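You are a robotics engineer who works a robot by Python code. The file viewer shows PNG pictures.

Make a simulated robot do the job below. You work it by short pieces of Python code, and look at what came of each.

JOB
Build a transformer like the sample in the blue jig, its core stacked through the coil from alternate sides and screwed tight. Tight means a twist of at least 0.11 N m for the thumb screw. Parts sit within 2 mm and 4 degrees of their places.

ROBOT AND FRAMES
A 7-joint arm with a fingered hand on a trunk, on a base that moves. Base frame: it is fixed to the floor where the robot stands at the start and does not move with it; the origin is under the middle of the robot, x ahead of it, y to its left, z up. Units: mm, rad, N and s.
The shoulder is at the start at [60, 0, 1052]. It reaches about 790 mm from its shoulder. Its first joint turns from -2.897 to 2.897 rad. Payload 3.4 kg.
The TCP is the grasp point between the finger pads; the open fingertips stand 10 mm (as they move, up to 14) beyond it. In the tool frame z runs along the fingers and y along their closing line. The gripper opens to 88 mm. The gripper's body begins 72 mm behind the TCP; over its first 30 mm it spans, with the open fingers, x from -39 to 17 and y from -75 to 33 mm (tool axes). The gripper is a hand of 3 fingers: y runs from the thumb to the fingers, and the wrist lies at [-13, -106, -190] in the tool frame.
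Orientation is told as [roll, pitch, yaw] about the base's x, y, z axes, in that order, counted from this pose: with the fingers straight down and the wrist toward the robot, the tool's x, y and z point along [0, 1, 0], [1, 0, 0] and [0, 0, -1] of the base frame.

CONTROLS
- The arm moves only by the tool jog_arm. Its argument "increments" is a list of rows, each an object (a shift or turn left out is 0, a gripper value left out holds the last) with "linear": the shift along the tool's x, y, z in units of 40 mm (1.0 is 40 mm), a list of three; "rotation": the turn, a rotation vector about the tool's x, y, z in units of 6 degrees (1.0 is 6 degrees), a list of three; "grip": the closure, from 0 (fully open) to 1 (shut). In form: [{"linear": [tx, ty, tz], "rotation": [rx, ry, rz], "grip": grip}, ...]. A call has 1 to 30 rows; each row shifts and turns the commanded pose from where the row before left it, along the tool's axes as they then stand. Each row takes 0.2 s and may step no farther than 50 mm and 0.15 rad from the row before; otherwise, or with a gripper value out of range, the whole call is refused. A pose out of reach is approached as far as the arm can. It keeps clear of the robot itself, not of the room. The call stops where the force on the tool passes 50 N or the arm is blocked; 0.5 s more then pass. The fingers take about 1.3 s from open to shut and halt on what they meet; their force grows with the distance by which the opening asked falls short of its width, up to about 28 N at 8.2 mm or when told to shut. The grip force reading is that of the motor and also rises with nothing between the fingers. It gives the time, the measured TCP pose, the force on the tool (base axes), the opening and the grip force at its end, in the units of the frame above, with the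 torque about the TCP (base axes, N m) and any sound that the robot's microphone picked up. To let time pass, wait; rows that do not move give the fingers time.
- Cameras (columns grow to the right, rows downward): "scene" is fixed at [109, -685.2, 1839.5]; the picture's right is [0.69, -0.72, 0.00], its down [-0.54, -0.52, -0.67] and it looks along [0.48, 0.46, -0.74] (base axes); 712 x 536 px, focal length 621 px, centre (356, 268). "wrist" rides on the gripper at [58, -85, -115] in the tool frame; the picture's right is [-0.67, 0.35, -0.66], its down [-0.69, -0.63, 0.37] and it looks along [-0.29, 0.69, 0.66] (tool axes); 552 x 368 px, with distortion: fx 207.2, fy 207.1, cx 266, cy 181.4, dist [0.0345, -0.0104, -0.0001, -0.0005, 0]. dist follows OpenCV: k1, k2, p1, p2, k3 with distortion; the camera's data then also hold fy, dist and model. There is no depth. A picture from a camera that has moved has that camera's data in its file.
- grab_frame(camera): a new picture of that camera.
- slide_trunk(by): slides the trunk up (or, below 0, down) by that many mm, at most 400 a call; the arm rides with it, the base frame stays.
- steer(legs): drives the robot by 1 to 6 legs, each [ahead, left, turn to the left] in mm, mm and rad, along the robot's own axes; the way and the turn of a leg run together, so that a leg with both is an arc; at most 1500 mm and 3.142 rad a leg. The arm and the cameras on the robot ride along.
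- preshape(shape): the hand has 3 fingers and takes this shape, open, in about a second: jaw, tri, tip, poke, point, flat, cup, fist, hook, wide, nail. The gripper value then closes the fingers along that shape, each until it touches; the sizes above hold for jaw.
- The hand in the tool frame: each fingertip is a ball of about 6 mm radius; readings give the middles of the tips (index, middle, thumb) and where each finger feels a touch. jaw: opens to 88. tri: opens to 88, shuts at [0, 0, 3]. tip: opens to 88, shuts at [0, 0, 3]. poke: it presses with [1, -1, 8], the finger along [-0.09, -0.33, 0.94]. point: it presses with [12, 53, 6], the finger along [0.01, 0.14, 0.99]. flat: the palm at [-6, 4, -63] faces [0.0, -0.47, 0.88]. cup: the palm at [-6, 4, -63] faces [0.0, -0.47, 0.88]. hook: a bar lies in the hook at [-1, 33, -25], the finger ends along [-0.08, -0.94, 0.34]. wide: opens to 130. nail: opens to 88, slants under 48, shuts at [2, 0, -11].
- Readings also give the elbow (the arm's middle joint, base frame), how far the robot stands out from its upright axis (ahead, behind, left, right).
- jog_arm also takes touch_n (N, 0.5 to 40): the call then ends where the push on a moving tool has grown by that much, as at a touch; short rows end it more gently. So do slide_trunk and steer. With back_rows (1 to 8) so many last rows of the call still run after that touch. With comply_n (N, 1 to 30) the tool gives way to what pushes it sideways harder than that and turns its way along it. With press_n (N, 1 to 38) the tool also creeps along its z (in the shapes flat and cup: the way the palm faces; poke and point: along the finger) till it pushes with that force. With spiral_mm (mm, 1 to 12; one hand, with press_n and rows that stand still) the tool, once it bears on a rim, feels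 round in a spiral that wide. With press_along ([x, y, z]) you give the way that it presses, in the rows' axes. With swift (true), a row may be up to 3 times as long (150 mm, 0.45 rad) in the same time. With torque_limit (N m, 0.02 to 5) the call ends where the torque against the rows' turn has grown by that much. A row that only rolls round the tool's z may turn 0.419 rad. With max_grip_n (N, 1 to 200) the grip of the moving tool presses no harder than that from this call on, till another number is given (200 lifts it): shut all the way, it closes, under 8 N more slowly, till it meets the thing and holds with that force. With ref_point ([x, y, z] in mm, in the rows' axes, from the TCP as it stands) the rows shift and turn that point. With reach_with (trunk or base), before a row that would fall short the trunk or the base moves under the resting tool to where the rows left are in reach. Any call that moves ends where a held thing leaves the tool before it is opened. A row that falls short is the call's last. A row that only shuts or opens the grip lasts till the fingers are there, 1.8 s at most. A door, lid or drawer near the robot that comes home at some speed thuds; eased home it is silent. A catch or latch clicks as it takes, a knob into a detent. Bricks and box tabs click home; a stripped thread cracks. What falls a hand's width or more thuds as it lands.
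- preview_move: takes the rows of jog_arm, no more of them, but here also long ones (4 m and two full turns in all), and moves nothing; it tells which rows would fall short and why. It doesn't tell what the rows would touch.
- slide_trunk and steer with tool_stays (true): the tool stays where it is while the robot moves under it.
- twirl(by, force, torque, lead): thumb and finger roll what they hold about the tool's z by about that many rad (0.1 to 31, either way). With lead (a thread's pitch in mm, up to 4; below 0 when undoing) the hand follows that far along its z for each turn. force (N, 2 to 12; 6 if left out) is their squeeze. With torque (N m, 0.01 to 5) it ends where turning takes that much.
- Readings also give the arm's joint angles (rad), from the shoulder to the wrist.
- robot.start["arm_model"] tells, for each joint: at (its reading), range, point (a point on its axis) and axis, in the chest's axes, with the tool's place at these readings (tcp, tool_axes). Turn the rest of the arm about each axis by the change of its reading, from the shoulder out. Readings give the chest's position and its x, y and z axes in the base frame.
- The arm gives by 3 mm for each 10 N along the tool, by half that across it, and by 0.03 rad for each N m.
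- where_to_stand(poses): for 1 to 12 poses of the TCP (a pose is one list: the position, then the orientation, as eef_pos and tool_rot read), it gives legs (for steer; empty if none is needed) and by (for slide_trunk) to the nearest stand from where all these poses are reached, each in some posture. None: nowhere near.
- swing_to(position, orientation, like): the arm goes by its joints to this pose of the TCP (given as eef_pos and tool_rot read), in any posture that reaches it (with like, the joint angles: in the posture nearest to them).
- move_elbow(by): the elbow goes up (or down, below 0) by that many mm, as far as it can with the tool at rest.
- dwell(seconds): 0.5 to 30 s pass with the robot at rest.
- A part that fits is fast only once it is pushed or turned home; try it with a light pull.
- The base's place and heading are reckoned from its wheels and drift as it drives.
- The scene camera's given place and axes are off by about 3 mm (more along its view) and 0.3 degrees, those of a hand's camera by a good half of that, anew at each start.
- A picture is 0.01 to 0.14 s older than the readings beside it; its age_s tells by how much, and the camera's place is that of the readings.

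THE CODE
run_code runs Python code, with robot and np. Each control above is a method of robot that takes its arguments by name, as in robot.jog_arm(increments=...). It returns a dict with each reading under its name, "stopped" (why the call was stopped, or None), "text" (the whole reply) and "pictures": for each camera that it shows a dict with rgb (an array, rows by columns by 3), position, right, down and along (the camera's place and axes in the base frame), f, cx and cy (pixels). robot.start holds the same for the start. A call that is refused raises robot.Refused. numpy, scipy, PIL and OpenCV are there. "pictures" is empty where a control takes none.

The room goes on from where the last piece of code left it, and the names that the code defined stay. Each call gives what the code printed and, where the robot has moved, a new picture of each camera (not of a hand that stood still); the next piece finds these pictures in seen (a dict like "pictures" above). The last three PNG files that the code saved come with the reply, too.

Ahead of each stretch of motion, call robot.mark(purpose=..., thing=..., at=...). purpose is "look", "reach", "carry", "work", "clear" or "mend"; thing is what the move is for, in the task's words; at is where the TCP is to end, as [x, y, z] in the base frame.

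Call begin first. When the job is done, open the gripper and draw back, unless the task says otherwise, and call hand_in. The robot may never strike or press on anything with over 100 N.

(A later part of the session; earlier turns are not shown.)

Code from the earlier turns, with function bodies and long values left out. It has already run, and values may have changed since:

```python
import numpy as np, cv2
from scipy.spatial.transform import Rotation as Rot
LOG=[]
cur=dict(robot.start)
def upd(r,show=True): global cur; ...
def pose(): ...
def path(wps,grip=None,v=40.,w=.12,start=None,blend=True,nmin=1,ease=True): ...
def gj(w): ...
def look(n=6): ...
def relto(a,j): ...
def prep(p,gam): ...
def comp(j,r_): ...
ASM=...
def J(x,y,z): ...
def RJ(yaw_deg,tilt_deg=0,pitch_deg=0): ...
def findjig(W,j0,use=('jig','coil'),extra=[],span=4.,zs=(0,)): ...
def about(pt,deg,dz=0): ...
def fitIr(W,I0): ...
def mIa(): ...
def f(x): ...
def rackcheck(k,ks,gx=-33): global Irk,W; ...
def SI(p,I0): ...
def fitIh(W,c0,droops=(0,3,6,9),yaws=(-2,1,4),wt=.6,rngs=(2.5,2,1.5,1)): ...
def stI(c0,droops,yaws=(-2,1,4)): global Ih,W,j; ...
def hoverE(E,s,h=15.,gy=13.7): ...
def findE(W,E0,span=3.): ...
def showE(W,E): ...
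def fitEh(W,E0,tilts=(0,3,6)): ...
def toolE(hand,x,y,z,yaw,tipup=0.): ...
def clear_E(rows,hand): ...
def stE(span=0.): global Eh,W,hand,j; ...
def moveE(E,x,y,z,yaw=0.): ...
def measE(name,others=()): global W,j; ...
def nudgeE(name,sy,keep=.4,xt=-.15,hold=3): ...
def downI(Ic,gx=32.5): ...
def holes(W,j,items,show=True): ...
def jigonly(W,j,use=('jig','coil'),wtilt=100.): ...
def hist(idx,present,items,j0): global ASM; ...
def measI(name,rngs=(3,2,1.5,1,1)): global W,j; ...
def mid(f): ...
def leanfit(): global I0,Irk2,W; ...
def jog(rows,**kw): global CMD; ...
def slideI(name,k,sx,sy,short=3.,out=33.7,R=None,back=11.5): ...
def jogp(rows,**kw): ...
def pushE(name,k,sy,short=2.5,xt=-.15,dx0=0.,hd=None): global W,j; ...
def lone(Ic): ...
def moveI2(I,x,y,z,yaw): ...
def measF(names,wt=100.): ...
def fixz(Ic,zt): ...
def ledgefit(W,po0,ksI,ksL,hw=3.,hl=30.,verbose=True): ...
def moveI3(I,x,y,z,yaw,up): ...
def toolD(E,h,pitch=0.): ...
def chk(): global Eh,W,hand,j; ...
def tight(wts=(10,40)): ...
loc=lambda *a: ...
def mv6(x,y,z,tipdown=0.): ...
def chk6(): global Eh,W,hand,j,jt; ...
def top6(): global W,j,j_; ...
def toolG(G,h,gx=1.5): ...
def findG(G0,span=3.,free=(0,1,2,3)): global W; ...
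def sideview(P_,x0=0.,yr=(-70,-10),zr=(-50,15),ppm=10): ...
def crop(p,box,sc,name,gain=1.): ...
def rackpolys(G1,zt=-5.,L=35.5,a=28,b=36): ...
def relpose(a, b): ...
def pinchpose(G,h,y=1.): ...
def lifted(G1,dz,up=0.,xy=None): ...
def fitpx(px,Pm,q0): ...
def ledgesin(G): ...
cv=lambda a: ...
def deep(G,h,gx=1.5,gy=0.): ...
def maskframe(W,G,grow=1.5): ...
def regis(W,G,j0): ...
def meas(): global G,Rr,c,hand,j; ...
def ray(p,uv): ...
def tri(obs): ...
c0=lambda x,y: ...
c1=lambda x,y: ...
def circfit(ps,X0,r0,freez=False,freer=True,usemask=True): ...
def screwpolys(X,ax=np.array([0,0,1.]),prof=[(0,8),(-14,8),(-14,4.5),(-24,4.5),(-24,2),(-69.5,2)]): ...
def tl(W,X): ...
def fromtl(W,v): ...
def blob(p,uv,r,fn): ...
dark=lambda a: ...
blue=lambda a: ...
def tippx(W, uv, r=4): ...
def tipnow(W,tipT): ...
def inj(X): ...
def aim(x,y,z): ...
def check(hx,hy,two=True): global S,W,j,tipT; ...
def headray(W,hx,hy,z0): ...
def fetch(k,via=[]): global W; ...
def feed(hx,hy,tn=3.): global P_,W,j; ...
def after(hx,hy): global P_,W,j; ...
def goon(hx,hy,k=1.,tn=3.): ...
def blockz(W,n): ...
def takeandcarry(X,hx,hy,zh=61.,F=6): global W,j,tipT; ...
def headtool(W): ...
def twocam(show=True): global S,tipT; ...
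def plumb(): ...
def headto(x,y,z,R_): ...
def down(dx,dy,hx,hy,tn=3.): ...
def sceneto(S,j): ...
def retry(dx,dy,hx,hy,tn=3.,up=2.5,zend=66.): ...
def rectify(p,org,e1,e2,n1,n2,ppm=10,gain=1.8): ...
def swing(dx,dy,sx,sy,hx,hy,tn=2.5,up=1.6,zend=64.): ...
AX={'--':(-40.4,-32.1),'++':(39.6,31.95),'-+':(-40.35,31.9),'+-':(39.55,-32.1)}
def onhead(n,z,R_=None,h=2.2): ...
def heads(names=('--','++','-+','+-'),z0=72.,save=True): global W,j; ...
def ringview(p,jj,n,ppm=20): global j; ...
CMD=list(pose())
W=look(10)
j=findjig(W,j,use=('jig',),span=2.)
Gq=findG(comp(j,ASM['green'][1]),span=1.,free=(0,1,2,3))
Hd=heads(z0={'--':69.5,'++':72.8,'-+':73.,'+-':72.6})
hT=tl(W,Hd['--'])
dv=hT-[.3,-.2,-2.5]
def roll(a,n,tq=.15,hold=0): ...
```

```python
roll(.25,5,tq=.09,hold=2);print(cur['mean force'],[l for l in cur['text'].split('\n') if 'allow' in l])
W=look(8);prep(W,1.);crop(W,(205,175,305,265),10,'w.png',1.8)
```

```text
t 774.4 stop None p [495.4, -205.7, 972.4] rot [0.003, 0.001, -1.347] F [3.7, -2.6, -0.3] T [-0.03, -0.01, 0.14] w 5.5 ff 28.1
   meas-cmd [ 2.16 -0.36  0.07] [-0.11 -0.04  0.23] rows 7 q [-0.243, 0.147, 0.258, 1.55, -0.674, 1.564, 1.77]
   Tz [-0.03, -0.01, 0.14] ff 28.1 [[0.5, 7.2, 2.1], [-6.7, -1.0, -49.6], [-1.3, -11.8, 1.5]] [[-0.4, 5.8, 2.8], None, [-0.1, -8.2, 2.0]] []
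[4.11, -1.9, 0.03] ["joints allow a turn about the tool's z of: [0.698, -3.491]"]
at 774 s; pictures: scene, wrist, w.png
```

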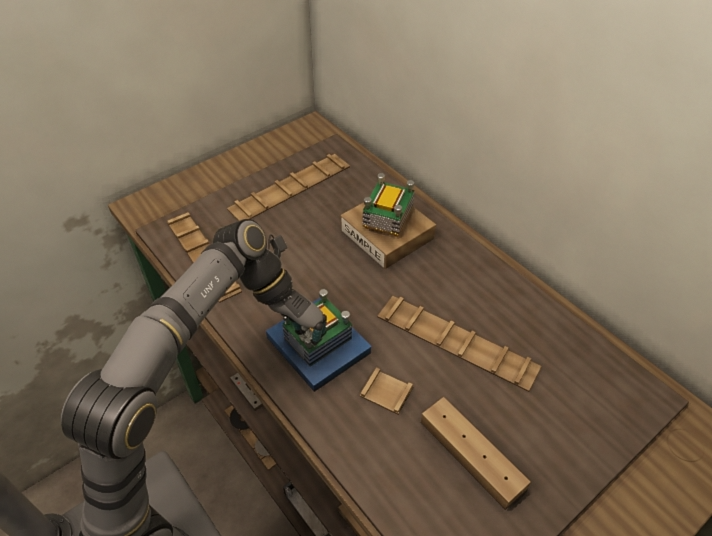

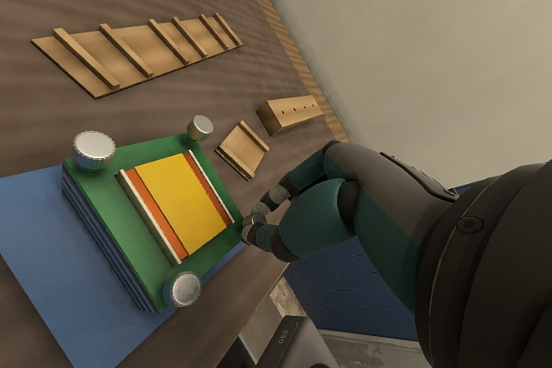

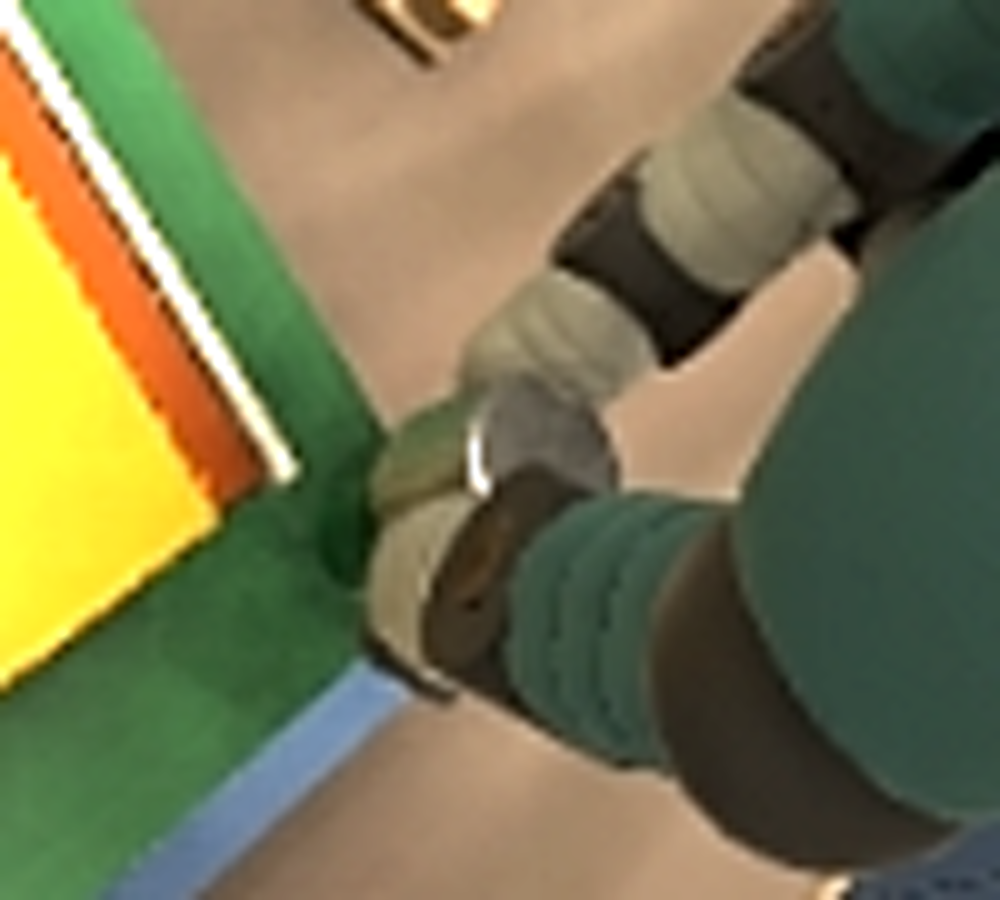

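```python
def tq(n=3):
    T_=[cur['wrist_torque']]
    for _ in range(n):
        upd(robot.dwell(seconds=.5),False);T_.append(cur['wrist_torque'])
    print('Tz',[a[2] for a in T_],'mean %.3f'%np.mean([a[2] for a in T_]),'F',cur['mean force'],cur['fingertips'],cur.get('touch'));return np.mean([a[2] for a in T_])
tq(3)
free=[r['wrist_torque'][2] for r in LOG if r['finger_force']<.3 and not r.get('touch')][-40:];print('free Tz mean/sd',np.mean(free),np.std(free))
```

```text
Tz [0.14, 0.17, 0.16, 0.11] mean 0.145 F [2.93, -2.67, 0.1] [[0.5, 7.2, 2.1], [-6.7, -1.0, -49.6], [1.3, -11.9, 1.6]] [[0.0, 6.5, 2.4], None, [0.2, -8.5, 2.3]]
free Tz mean/sd -0.0005000000000000001 0.01856744462762714
at 776 s; pictures: scene, wrist
```

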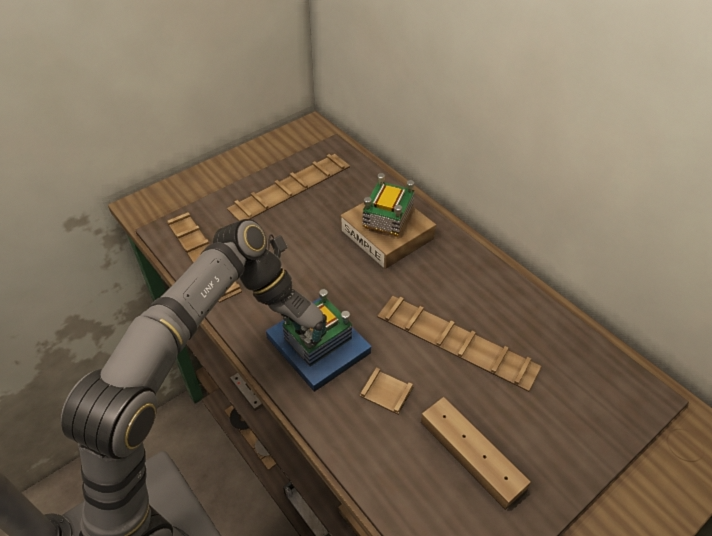

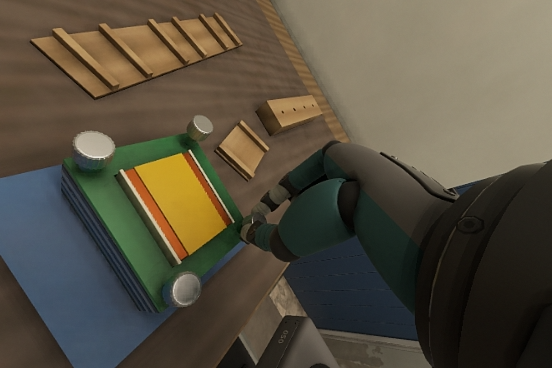

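```python
TQ={'--':.145}
def goto(n,hd,z=72.8,h=2.4):
    global Hd,CMD
    R_=RJ(hd);t1=onhead(n,z,R_,h)
    robot.mark(purpose='clear',thing='thumb screw',at=[float(a) for a in CMD[0]+[0,0,25]])
    zc=j[2]+93
    rows=path([(np.r_[CMD[0][:2],zc+2],CMD[1],6),(np.r_[t1[0][:2],zc+2],R_,6),(t1[0]+[0,0,15],R_)],v=30,w=.14,start=tuple(CMD))
    tx=robot.preview_move(increments=rows+path([t1],start=(t1[0]+[0,0,15],R_))+[{'rotation':[0,0,1.]}]*9)['text'];assert 'every row' in tx,tx
    jog([{'grip':gj(27)}])
    robot.mark(purpose='reach',thing='thumb screw',at=[float(a) for a in t1[0]])
    jog(rows+[{}]*2)
    Hd=heads((n,),z0=z,save=False)
    t1=(np.r_[Hd[n][:2],j[2]+z]-R_@[.3,-.2,-h],R_)
    jog(path([t1],v=8,start=tuple(CMD))+[{}]*2);print([l for l in cur['text'].split('\n') if 'allow' in l])
    Hd=heads((n,),z0=z,save=True)
goto('++',-33)
```

```text
t 778.3 stop None p [495.2, -205.3, 972.3] rot [0.001, 0.001, -1.351] F [-0.1, -0.8, 1.4] T [0.02, 0.0, 0.0] w 30.6 ff 0.1
   meas-cmd [ 1.96  0.04 -0.03] [-0.14  0.07  0.  ] rows 1 q [-0.244, 0.15, 0.258, 1.546, -0.674, 1.567, 1.772]
t 780.4 stop None p [579.7, -152.2, 990.1] rot [-0.007, 0.004, -0.698] F [0.4, 0.1, 1.2] T [-0.01, -0.01, 0.02] w 30.7 ff 0.0
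   meas-cmd [-0.04 -0.5  -0.43] [-0.16  0.43  0.05] rows 10 q [-0.23, 0.307, 0.319, 1.293, -0.689, 1.293, 1.197]
jig 536.52 -178.13 904.83 yaw -7.18 {'n': 412, 'med': 0.215, 'inl': 0.78}
++ off [-0.03 -0.01] z 72.95 r 7.19 score 1321 tool [ 0.33 -0.13 12.75]
t 781.8 stop None p [580.8, -152.5, 973.9] rot [-0.005, 0.001, -0.698] F [0.5, 0.6, -0.1] T [0.02, 0.0, 0.04] w 30.7 ff 0.1
   meas-cmd [ 1.07 -0.75 -1.33] [-0.18  0.23  0.05] rows 6 q [-0.23, 0.3, 0.316, 1.351, -0.696, 1.25, 1.23]
["joints allow a turn about the tool's z of: [0.873, -2.443]"]
jig 537.02 -178.88 905.15 yaw -7.18 {'n': 344, 'med': 0.242, 'inl': 0.74}
++ off [0.02 0.02] z 72.60 r 7.45 score 694 tool [ 0.09  0.68 -2.52]
at 782 s; pictures: scene, wrist, w.png
```

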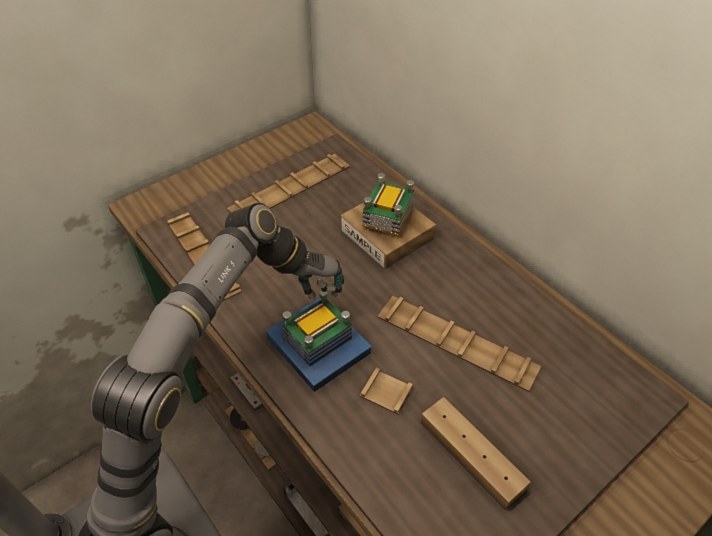

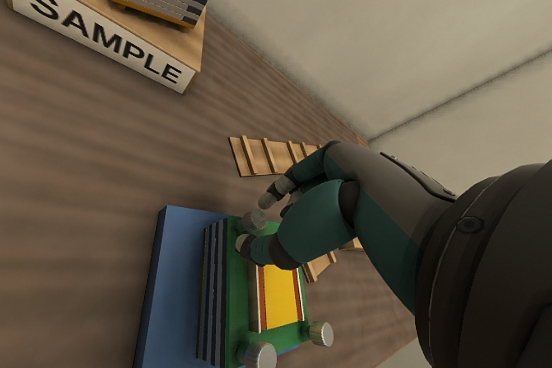

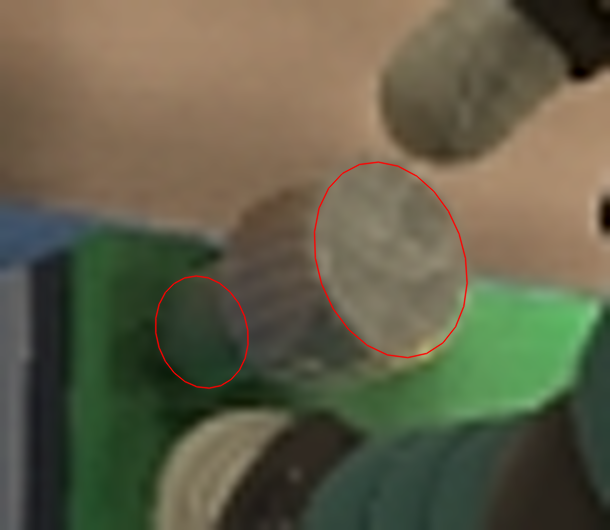

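```python
def rundown(n,by=21):
    global CMD,Hd
    robot.mark(purpose='work',thing='thumb screw',at=[float(a) for a in CMD[0]-[0,0,3.3]])
    z0=pose()[0][2];r=upd(robot.twirl(by=by,force=8,lead=1.1));print('\n'.join(r['text'].split('\n')[-4:]))
    CMD[0]=CMD[0]+[0,0,pose()[0][2]-z0]
    Hd=heads((n,),z0=70.)
rundown('++')
```

```text
t 861.4 stop None p [578.9, -150.6, 970.3] rot [-0.002, -0.001, -0.551] F [0.2, -0.2, -0.5] T [-0.01, -0.03, -0.03] w 21.3 ff 0.0
chest position: [38.8, -229.0, 912.0]
chest axes: [[0.9921, -0.1256, 0.0001], [0.1256, 0.9921, -0.0004], [-0.0001, 0.0004, 1.0]]
fingers rolled: 21.014
strokes: 29
jig 538.71 -178.75 905.62 yaw -7.15 {'n': 306, 'med': 0.184, 'inl': 0.77}
++ off [-0.18 -0.07] z 69.36 r 7.47 score 869 tool [ 0.84  1.9  -3.35]
at 861 s; pictures: scene, wrist, w.png
```

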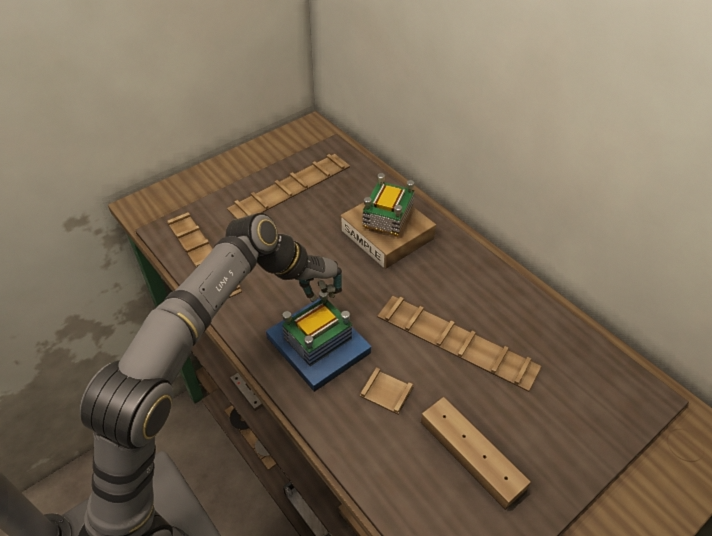

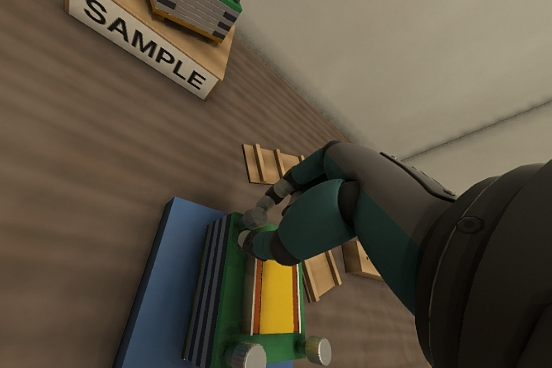

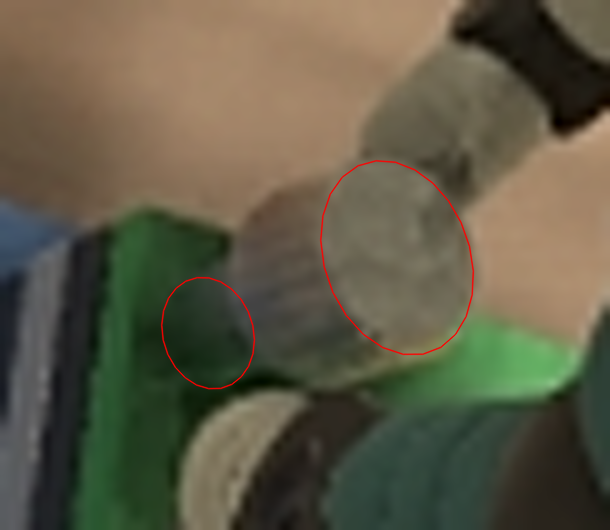

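```python
def tighten(n,a=.6):
    global CMD
    hT=tl(W,Hd[n]);CMD=list(pose());dv=hT-[.3,-.4,-2.7]
    robot.mark(purpose='work',thing='thumb screw',at=[float(a) for a in CMD[0]+CMD[1]@dv])
    jog([{'linear':[float(a) for a in dv/40]},{},{'grip':1.0},{},{}],max_grip_n=200)
    print(cur['fingertips'],cur.get('touch'),cur['finger_force'],cur['wrist_torque'])
    roll(a,int(a/.05),tq=.16,hold=2)
    return tq(2)
TQ['++']=tighten('++')
```

```text
t 863.7 stop None p [580.4, -152.4, 972.5] rot [-0.003, -0.002, -0.551] F [-1.8, -1.8, 0.1] T [-0.01, -0.02, -0.03] w 7.8 ff 27.6
   meas-cmd [-0.74 -1.06  1.55] [-0.08 -0.02 -0.  ] rows 5 q [-0.215, 0.244, 0.284, 1.435, -0.637, 1.117, 1.084]
[[0.9, 8.8, 2.9], [-8.3, -3.2, -45.9], [0.4, -10.3, 1.5]] [[1.7, 6.6, 3.3], None, [0.8, -7.7, 2.0]] 27.6 [-0.01, -0.02, -0.03]
t 867.3 stop None p [579.1, -152.0, 970.9] rot [0.001, -0.002, -1.146] F [-8.0, -1.9, -0.9] T [-0.03, 0.02, 0.06] w 6.9 ff 27.9
   meas-cmd [-2.04 -0.66 -0.05] [ 0.05 -0.11  0.29] rows 13 q [-0.391, 0.48, 0.197, 1.105, -0.738, 1.574, 1.588]
   Tz [-0.03, 0.02, 0.06] ff 27.9 [[0.9, 7.7, 2.6], [-7.4, -2.1, -50.5], [-2.5, -10.8, 2.9]] [[0.7, 5.5, 3.2], None, [-1.3, -7.2, 2.2]] []
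Tz [0.06, 0.07, 0.11] mean 0.080 F [-7.82, -3.11, -0.13] [[0.9, 7.7, 2.6], [-7.4, -2.1, -50.5], [-2.5, -10.8, 2.9]] [[0.5, 5.7, 3.4], None, [0.1, -6.8, 2.0]]
at 868 s; pictures: scene, wrist
```

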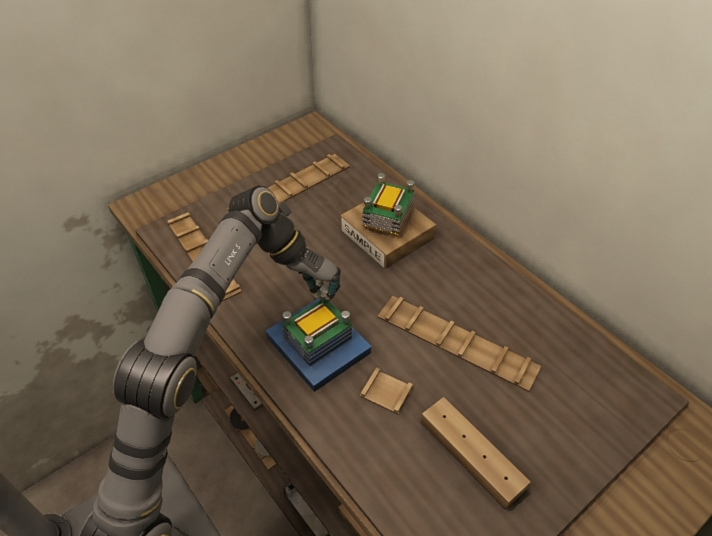

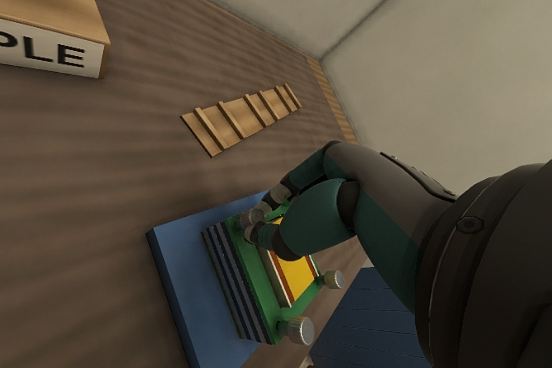

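```python
def step(dx,a,n=3,lim=.11):
    rows=[{'linear':[dx/40/n,0,0],'rotation':[0,0,a/n/np.radians(6)]}]*n+[{}]*2
    jog(rows,torque_limit=lim);t_=tq(2);print('F tool',(pose()[1].T@np.array(cur['mean force'])).round(1),[l for l in cur['text'].split('\n') if 'allow' in l]);return t_
step(-1.3,.12)
```

```text
t 869.6 stop None p [575.6, -153.6, 971.1] rot [-0.007, 0.0, -1.266] F [-16.5, -1.9, 0.5] T [-0.04, 0.07, 0.1] w 7.3 ff 28.5
   meas-cmd [-4.33 -1.77  0.15] [0.01 0.37 0.29] rows 5 q [-0.415, 0.538, 0.178, 1.018, -0.733, 1.676, 1.662]
Tz [0.1, 0.1, 0.07] mean 0.090 F [-15.15, -1.73, -0.53] [[0.9, 7.7, 2.6], [-7.4, -2.1, -50.5], [1.5, -9.4, 1.0]] [[2.1, 6.6, 2.8], None, [4.1, -6.7, 2.3]]
F tool [-15.   -2.9   0.6] []
at 871 s; pictures: scene, wrist
```

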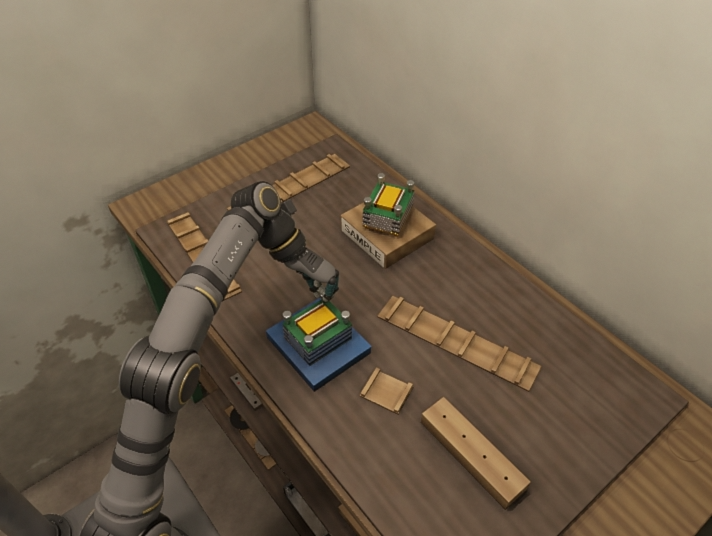

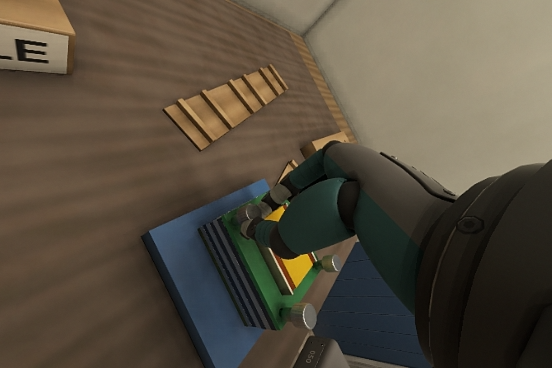

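```python
robot.mark(purpose='clear',thing='thumb screw',at=[float(a) for a in pose()[0]])
jog([{'grip':gj(27)},{},{}])
print(cur['text'])
CMD=list(pose())
Hd=heads(z0=69.5)
print(j)
```

```text
t 872.8 stop None p [577.0, -152.5, 970.4] rot [-0.007, 0.0, -1.268] F [0.3, -0.2, 0.1] T [0.0, -0.01, -0.01] w 25.9 ff 0.0
   meas-cmd [-2.93 -0.67 -0.55] [0.01 0.37 0.17] rows 3 q [-0.415, 0.536, 0.176, 1.019, -0.731, 1.674, 1.663]
time_s: 872.8
eef_pos: [577.0, -152.5, 970.4]
tool_rot: [-0.007, 0.0, -1.268]
ft_force: [0.3, -0.2, 0.1]
mean force: [-8.5, 1.15, -0.94]
wrist_torque: [0.0, -0.01, -0.01]
gripper_width: 25.9
finger_force: 0.0
shape: tip
fingertips: [[-0.2, 19.6, 3.9], [-7.3, -3.7, -39.0], [-0.5, -19.4, 3.0]]
joint angles: [-0.415, 0.536, 0.176, 1.019, -0.731, 1.674, 1.663]
elbow: [251.6, -185.9, 1113.9]
joints allow a turn about the tool's z of: [0.349, -2.967]
trunk travel left (down, up): [-385.0, 205.0]
robot x, y, heading: [40.3, -228.8, -0.119]
stands out: [555.0, 260.0, 295.0, 278.0]
chest position: [39.7, -228.2, 912.2]
chest axes: [[0.9921, -0.1256, 0.0001], [0.1256, 0.9921, -0.0005], [0.0, 0.0005, 1.0]]
jig 537.90 -178.24 904.05 yaw -7.13 {'n': 396, 'med': 0.253, 'inl': 0.61}
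-- off [ 0.12 -0.05] z 69.41 r 7.31 score 1425 tool [-94.82  25.19  -2.53]
++ off [ 0.93 -0.01] z 70.06 r 7.33 score 1517 tool [ 5.11  0.64 -3.74]
-+ off [ 0.16 -0.12] z 72.70 r 7.28 score 1657 tool [-68.4  -32.74  -5.94]
+- off [-0.43  0.  ] z 70.59 r 6.84 score 340 tool [-22.78  58.3   -4.14]
[ 5.37904537e+02 -1.78239498e+02  9.04049839e+02 -1.24362951e-01
  0.00000000e+00  0.00000000e+00]
at 873 s; pictures: scene, wrist, w.png
```

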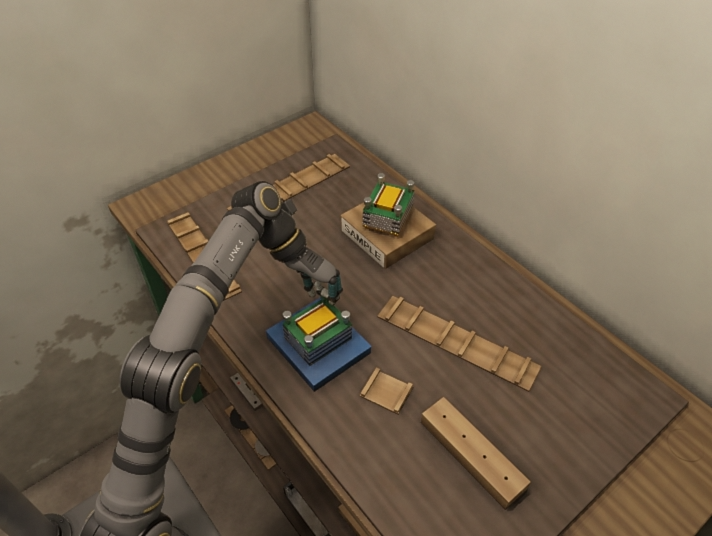

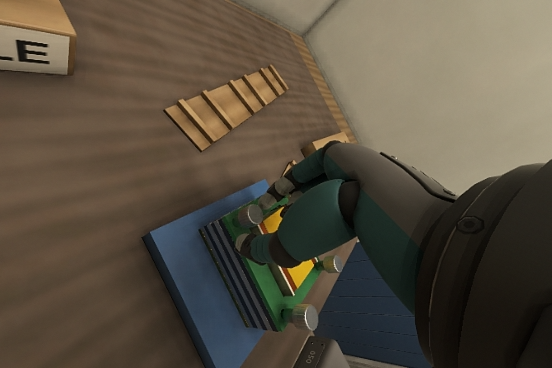

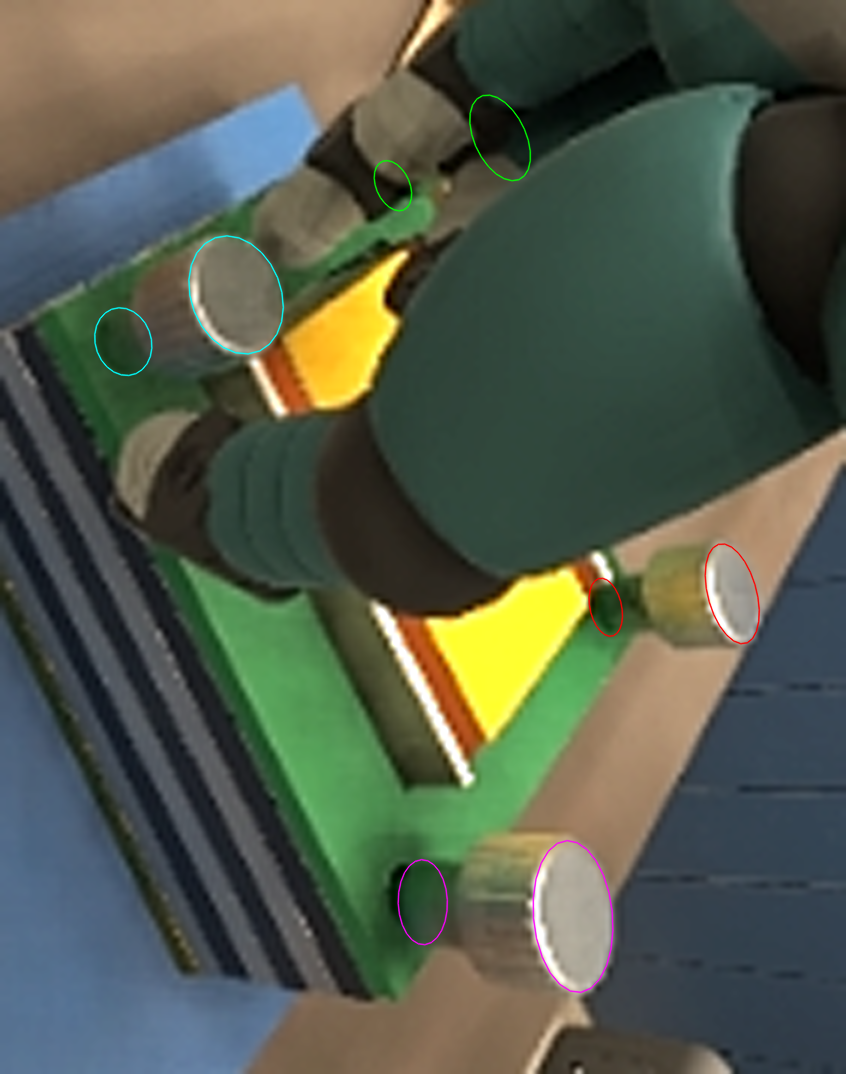

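```python
p0,R0_=pose()
X=J(AX['++'][0]+.4,AX['++'][1],69.6)
print(tl(W,X))
Rn=R0_@Rot.from_rotvec([0,0,-0.85]).as_matrix() if hasattr(Rot,'from_rotvec') else None
hd=np.degrees(-1.268+0.85-j[3]);print(hd)
Rn=RJ(hd)
t1=(X-Rn@[0,-.3,-2.7],Rn)
print(t1[0],p0)
robot.mark(purpose='reach',thing='thumb screw',at=[float(a) for a in t1[0]])
jog(path([t1],v=8,w=.12,start=tuple(CMD))+[{}]*2)
Hd=heads(('++',),z0=69.5)
```

```text
[ 4.63110891  0.40699243 -3.27645522]
-16.824163609687307
[ 581.83294532 -151.61973613  970.94983909] [ 577.  -152.5  970.4]
t 875.1 stop None p [583.6, -151.9, 972.4] rot [0.003, -0.004, -0.423] F [-1.1, 0.9, 0.1] T [-0.02, 0.05, -0.02] w 25.9 ff 0.1
   meas-cmd [ 1.77 -0.28  1.45] [ 0.06 -0.28 -0.29] rows 11 q [-0.185, 0.218, 0.278, 1.468, -0.569, 1.021, 0.934]
jig 536.18 -178.30 903.67 yaw -6.93 {'n': 339, 'med': 0.283, 'inl': 0.75}
++ off [-0.04 -0.04] z 70.22 r 7.09 score 784 tool [-0.84 -2.38 -2.96]
at 875 s; pictures: scene, wrist, w.png
```

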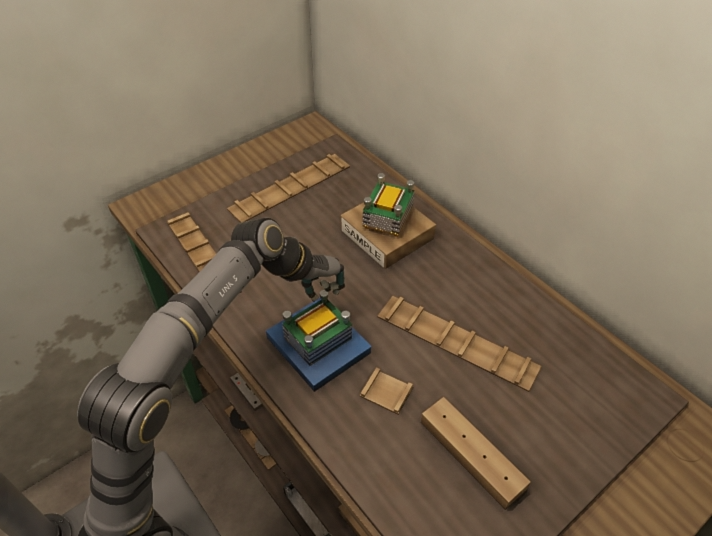

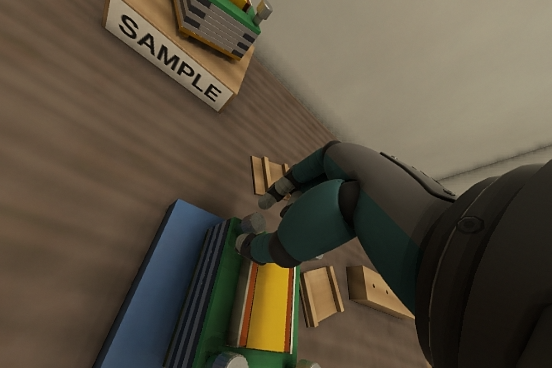

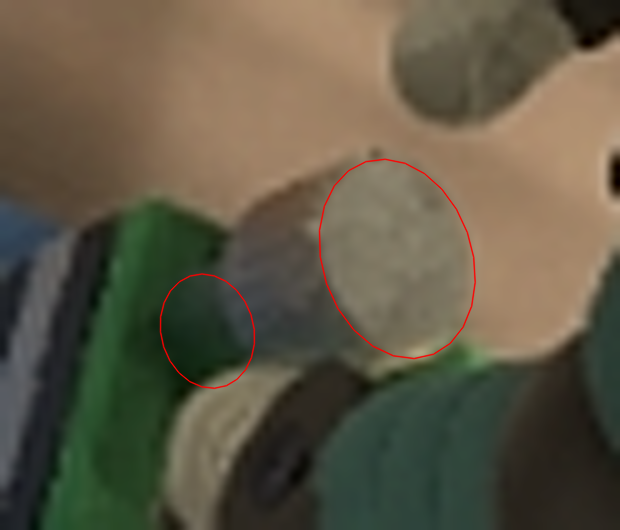

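```python
hT=tl(W,Hd['++']);dv=hT-[-.3,-.6,-2.7];print(dv)
robot.mark(purpose='work',thing='thumb screw',at=[float(a) for a in CMD[0]+CMD[1]@dv])
jog([{'linear':[float(a) for a in dv/40]},{},{'grip':1.0},{},{},{}],max_grip_n=200)
print(cur['fingertips'],cur.get('touch'),cur['finger_force'],cur['wrist_torque'])
print('F tool',(pose()[1].T@np.array(cur['ft_force'])).round(1))
```

```text
[-0.53793981 -1.78156489 -0.2552101 ]
t 877.4 stop None p [583.1, -151.2, 971.2] rot [0.002, -0.006, -0.425] F [0.4, -1.1, -0.2] T [0.01, -0.04, 0.02] w 6.0 ff 27.9
   meas-cmd [ 3.11  0.19 -0.01] [-0.04 -0.36 -0.4 ] rows 6 q [-0.187, 0.213, 0.278, 1.475, -0.569, 1.019, 0.939]
[[1.0, 7.6, 3.2], [-6.8, -3.2, -45.7], [-1.5, -12.3, 1.9]] [[1.1, 6.2, 3.4], None, [0.0, -8.7, 2.3]] 27.9 [0.01, -0.04, 0.02]
F tool [-0.8  0.8  0.2]
at 877 s; pictures: scene, wrist
```

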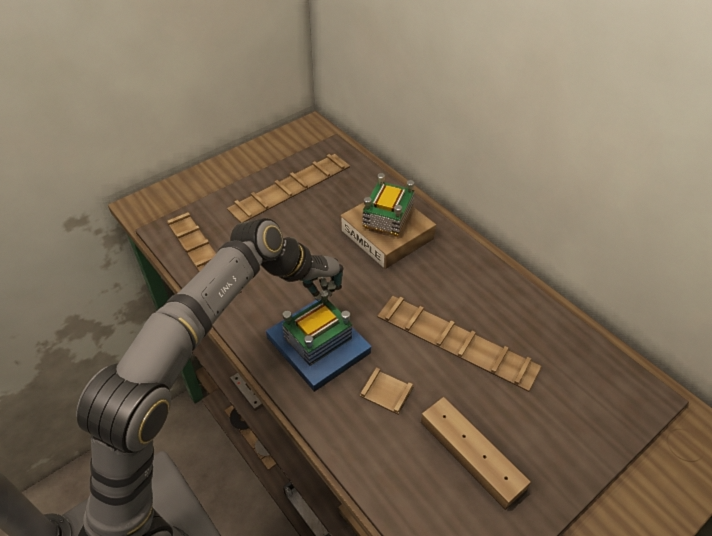

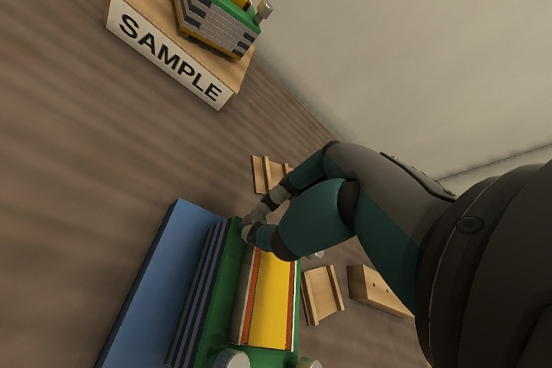

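```python
roll(.4,8,tq=.16,hold=2);t_=tq(2);print('F tool',(pose()[1].T@np.array(cur['mean force'])).round(1))
```

```text
t 879.5 stop None p [583.7, -150.1, 971.3] rot [0.009, -0.01, -0.817] F [3.0, 2.6, 0.5] T [0.03, -0.07, 0.09] w 5.3 ff 27.5
   meas-cmd [3.71 1.29 0.09] [-0.07 -0.77  0.06] rows 10 q [-0.321, 0.339, 0.229, 1.307, -0.709, 1.306, 1.346]
   Tz [0.03, -0.07, 0.09] ff 27.5 [[1.0, 7.6, 3.2], [-6.7, -2.0, -49.2], [-2.7, -10.3, 1.9]] [[0.0, 5.6, 3.4], None, [-2.4, -8.0, 1.7]] []
Tz [0.09, 0.09, 0.12] mean 0.100 F [2.15, 1.78, -0.43] [[1.0, 7.6, 3.2], [-6.7, -2.0, -49.2], [-2.5, -12.1, 1.9]] [[0.4, 5.9, 2.9], None, [-1.8, -7.8, 2.0]]
F tool [2.8 0.2 0.5]
at 881 s; pictures: scene, wrist
```

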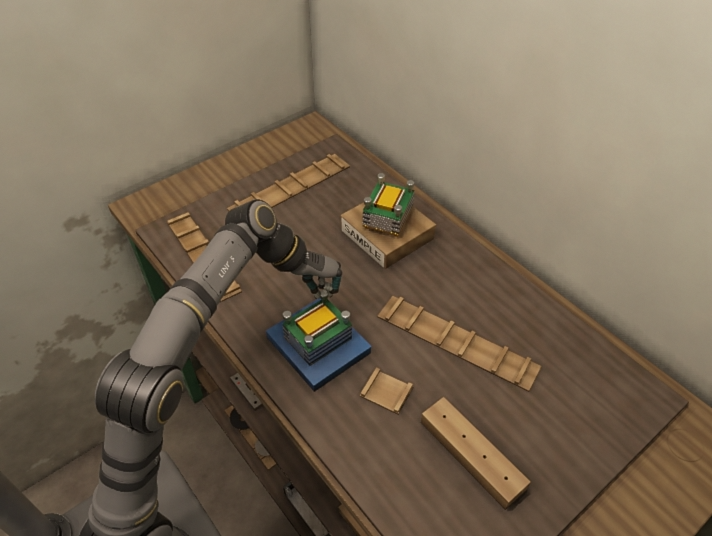

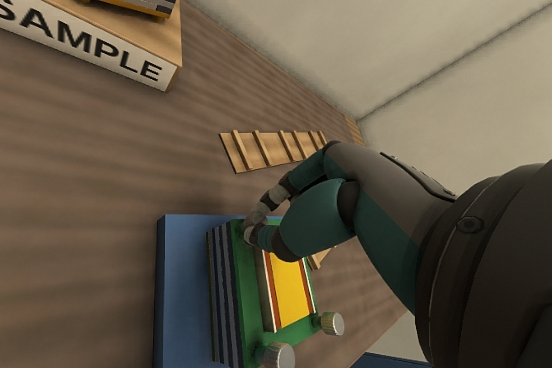

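```python
roll(.3,6,tq=.12,hold=2);t_=tq(3);print('F tool',(pose()[1].T@np.array(cur['mean force'])).round(1),[l for l in cur['text'].split('\n') if 'allow' in l])
```

```text
t 882.3 stop None p [582.7, -151.9, 970.9] rot [0.007, -0.004, -1.114] F [-0.9, -2.6, 0.4] T [-0.02, 0.04, 0.15] w 5.3 ff 28.4
   meas-cmd [ 2.71 -0.51 -0.31] [-0.03 -0.46  0.23] rows 8 q [-0.396, 0.471, 0.182, 1.114, -0.731, 1.545, 1.562]
   Tz [-0.02, 0.04, 0.15] ff 28.4 [[1.0, 7.6, 3.2], [-6.7, -2.0, -49.2], [0.2, -11.9, 1.4]] [[1.3, 6.0, 2.7], None, [0.3, -8.7, 1.2]] []
Tz [0.15, 0.15, 0.16, 0.14] mean 0.150 F [-1.26, -1.92, -0.46] [[1.0, 7.6, 3.2], [-6.7, -2.0, -49.2], [0.2, -11.9, 1.4]] [[1.5, 6.0, 2.3], None, [-0.5, -8.3, 2.1]]
F tool [-2.   1.2  0.5] []
at 884 s; pictures: scene, wrist
```

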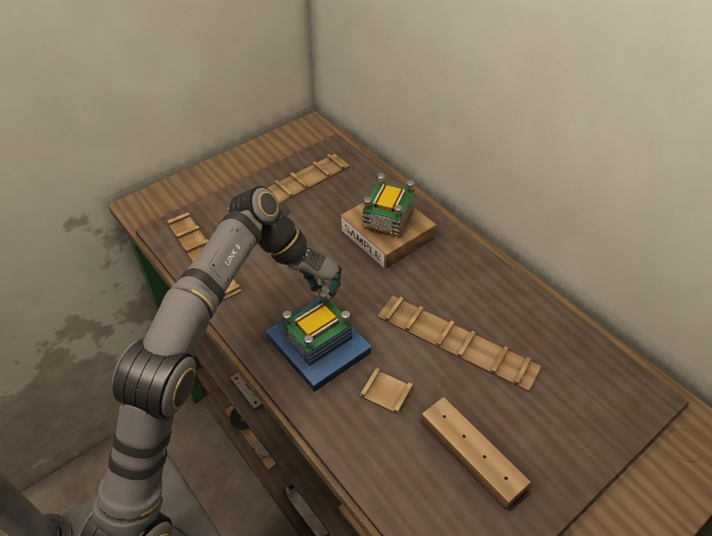

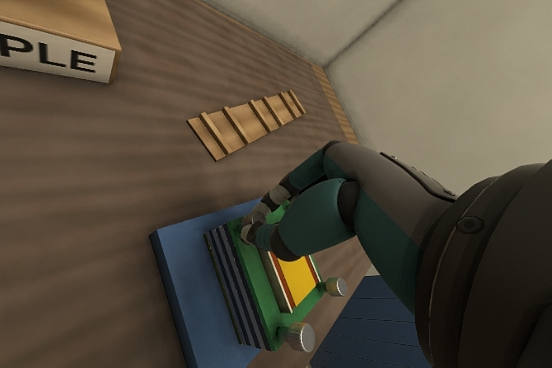

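```python
print(TQ)
try: TQ['++']=0.15
except Exception as e: print(e)
goto('-+',25)
```

```text
{'--': 0.145, '++': np.float64(0.08)}
t 885.4 stop None p [583.5, -151.2, 971.7] rot [0.006, -0.002, -1.116] F [0.2, 0.5, -0.1] T [-0.02, -0.02, 0.01] w 28.7 ff 0.1
   meas-cmd [3.51 0.19 0.49] [ 0.05 -0.36  0.11] rows 1 q [-0.398, 0.475, 0.182, 1.108, -0.731, 1.55, 1.564]
t 888.7 stop None p [502.6, -141.7, 988.7] rot [0.003, -0.007, 0.311] F [0.4, 0.1, -0.2] T [0.0, 0.01, 0.0] w 28.7 ff 0.0
   meas-cmd [ 2.53  0.35 -0.37] [ 0.29 -0.33 -0.25] rows 15 q [-0.208, -0.141, 0.07, 1.815, 0.145, 0.824, -0.218]
jig 535.81 -177.65 905.01 yaw -7.13 {'n': 430, 'med': 0.134, 'inl': 0.77}
-+ off [-0.01  0.06] z 73.79 r 7.51 score 1282 tool [ 1.15 -0.07 10.27]
t 889.9 stop None p [502.0, -141.1, 975.4] rot [0.003, -0.008, 0.308] F [0.3, -0.4, -0.5] T [-0.04, 0.03, -0.02] w 28.7 ff 0.0
   meas-cmd [ 1.98  0.05 -0.01] [ 0.3  -0.38 -0.42] rows 6 q [-0.209, -0.143, 0.072, 1.855, 0.147, 0.784, -0.22]
["joints allow a turn about the tool's z of: [2.094, -1.92]"]
jig 536.27 -177.80 903.68 yaw -7.17 {'n': 386, 'med': 0.131, 'inl': 0.77}
-+ off [0.01 0.24] z 73.60 r 7.32 score 1432 tool [ 0.18  0.33 -1.86]
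at 890 s; pictures: scene, wrist, w.png
```

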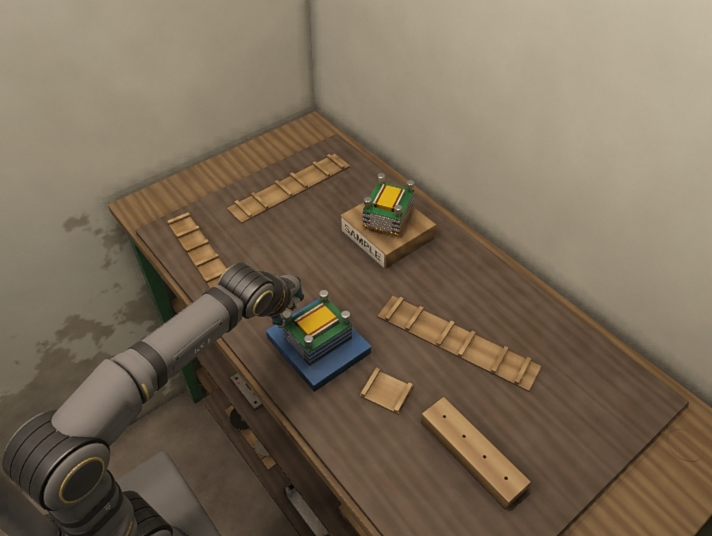

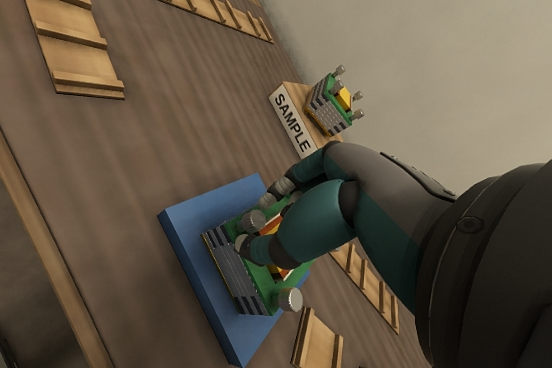

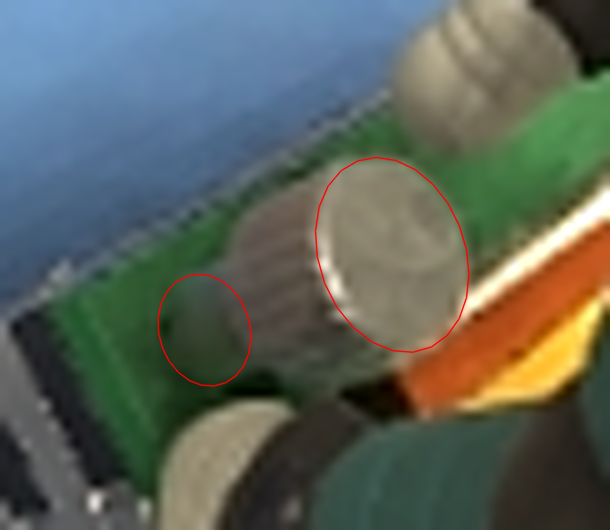

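```python
rundown('-+',18.5)
```

```text
t 944.0 stop None p [503.1, -139.9, 974.3] rot [0.003, -0.008, 0.308] F [0.6, 0.5, 0.1] T [-0.04, -0.01, -0.01] w 15.0 ff 0.0
chest position: [39.4, -228.3, 912.2]
chest axes: [[0.9921, -0.1256, 0.0003], [0.1256, 0.9921, -0.0003], [-0.0002, 0.0004, 1.0]]
fingers rolled: 18.658
strokes: 26
jig 535.68 -177.92 904.83 yaw -7.14 {'n': 397, 'med': 0.133, 'inl': 0.76}
-+ off [0.03 0.5 ] z 70.39 r 7.16 score 1414 tool [ 0.47 -0.17 -0.92]
at 944 s; pictures: scene, wrist, w.png
```

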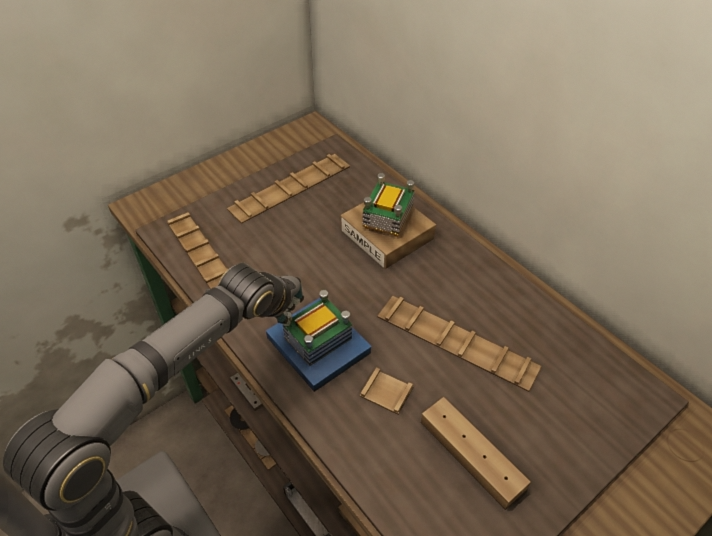

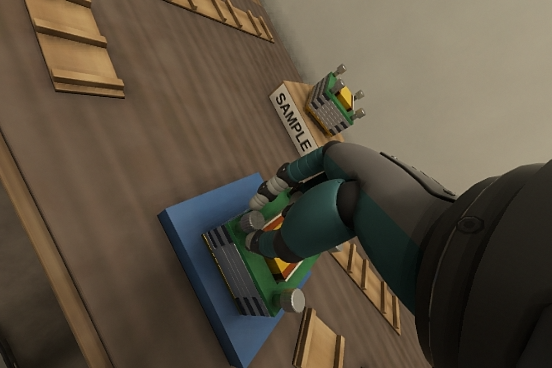

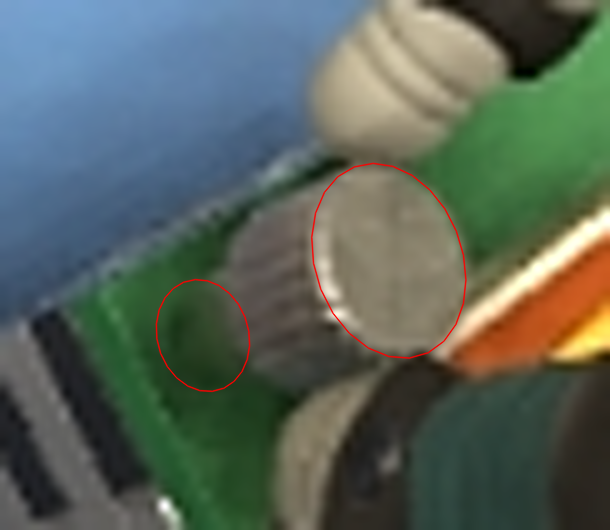

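```python
print(cur['time_s'],pose()[0],CMD[0],cur['gripper_width'],cur['fingertips'])
Hd=heads(z0=70.)
```

```text
944.0 [ 503.1 -139.9  974.3] [ 500.01591037 -141.14731998  974.30657663] 15.0 [[6.5, 12.8, 3.6], [-6.1, -2.5, -41.6], [-5.9, -14.4, 2.5]]
jig 535.69 -177.91 904.82 yaw -7.14 {'n': 397, 'med': 0.138, 'inl': 0.75}
-- off [0.12 0.22] z 69.99 r 7.26 score 1880 tool [-57.69 -26.94  -0.89]
++ off [0.02 0.78] z 66.61 r 6.69 score 712 tool [-32.83  72.48   3.4 ]
-+ off [0.03 0.49] z 70.40 r 7.16 score 1422 tool [ 0.46 -0.17 -0.91]
+- off [-0.08 -0.37] z 72.41 r 7.26 score 526 tool [-91.91  45.01  -2.81]
at 944 s; pictures: w.png
```

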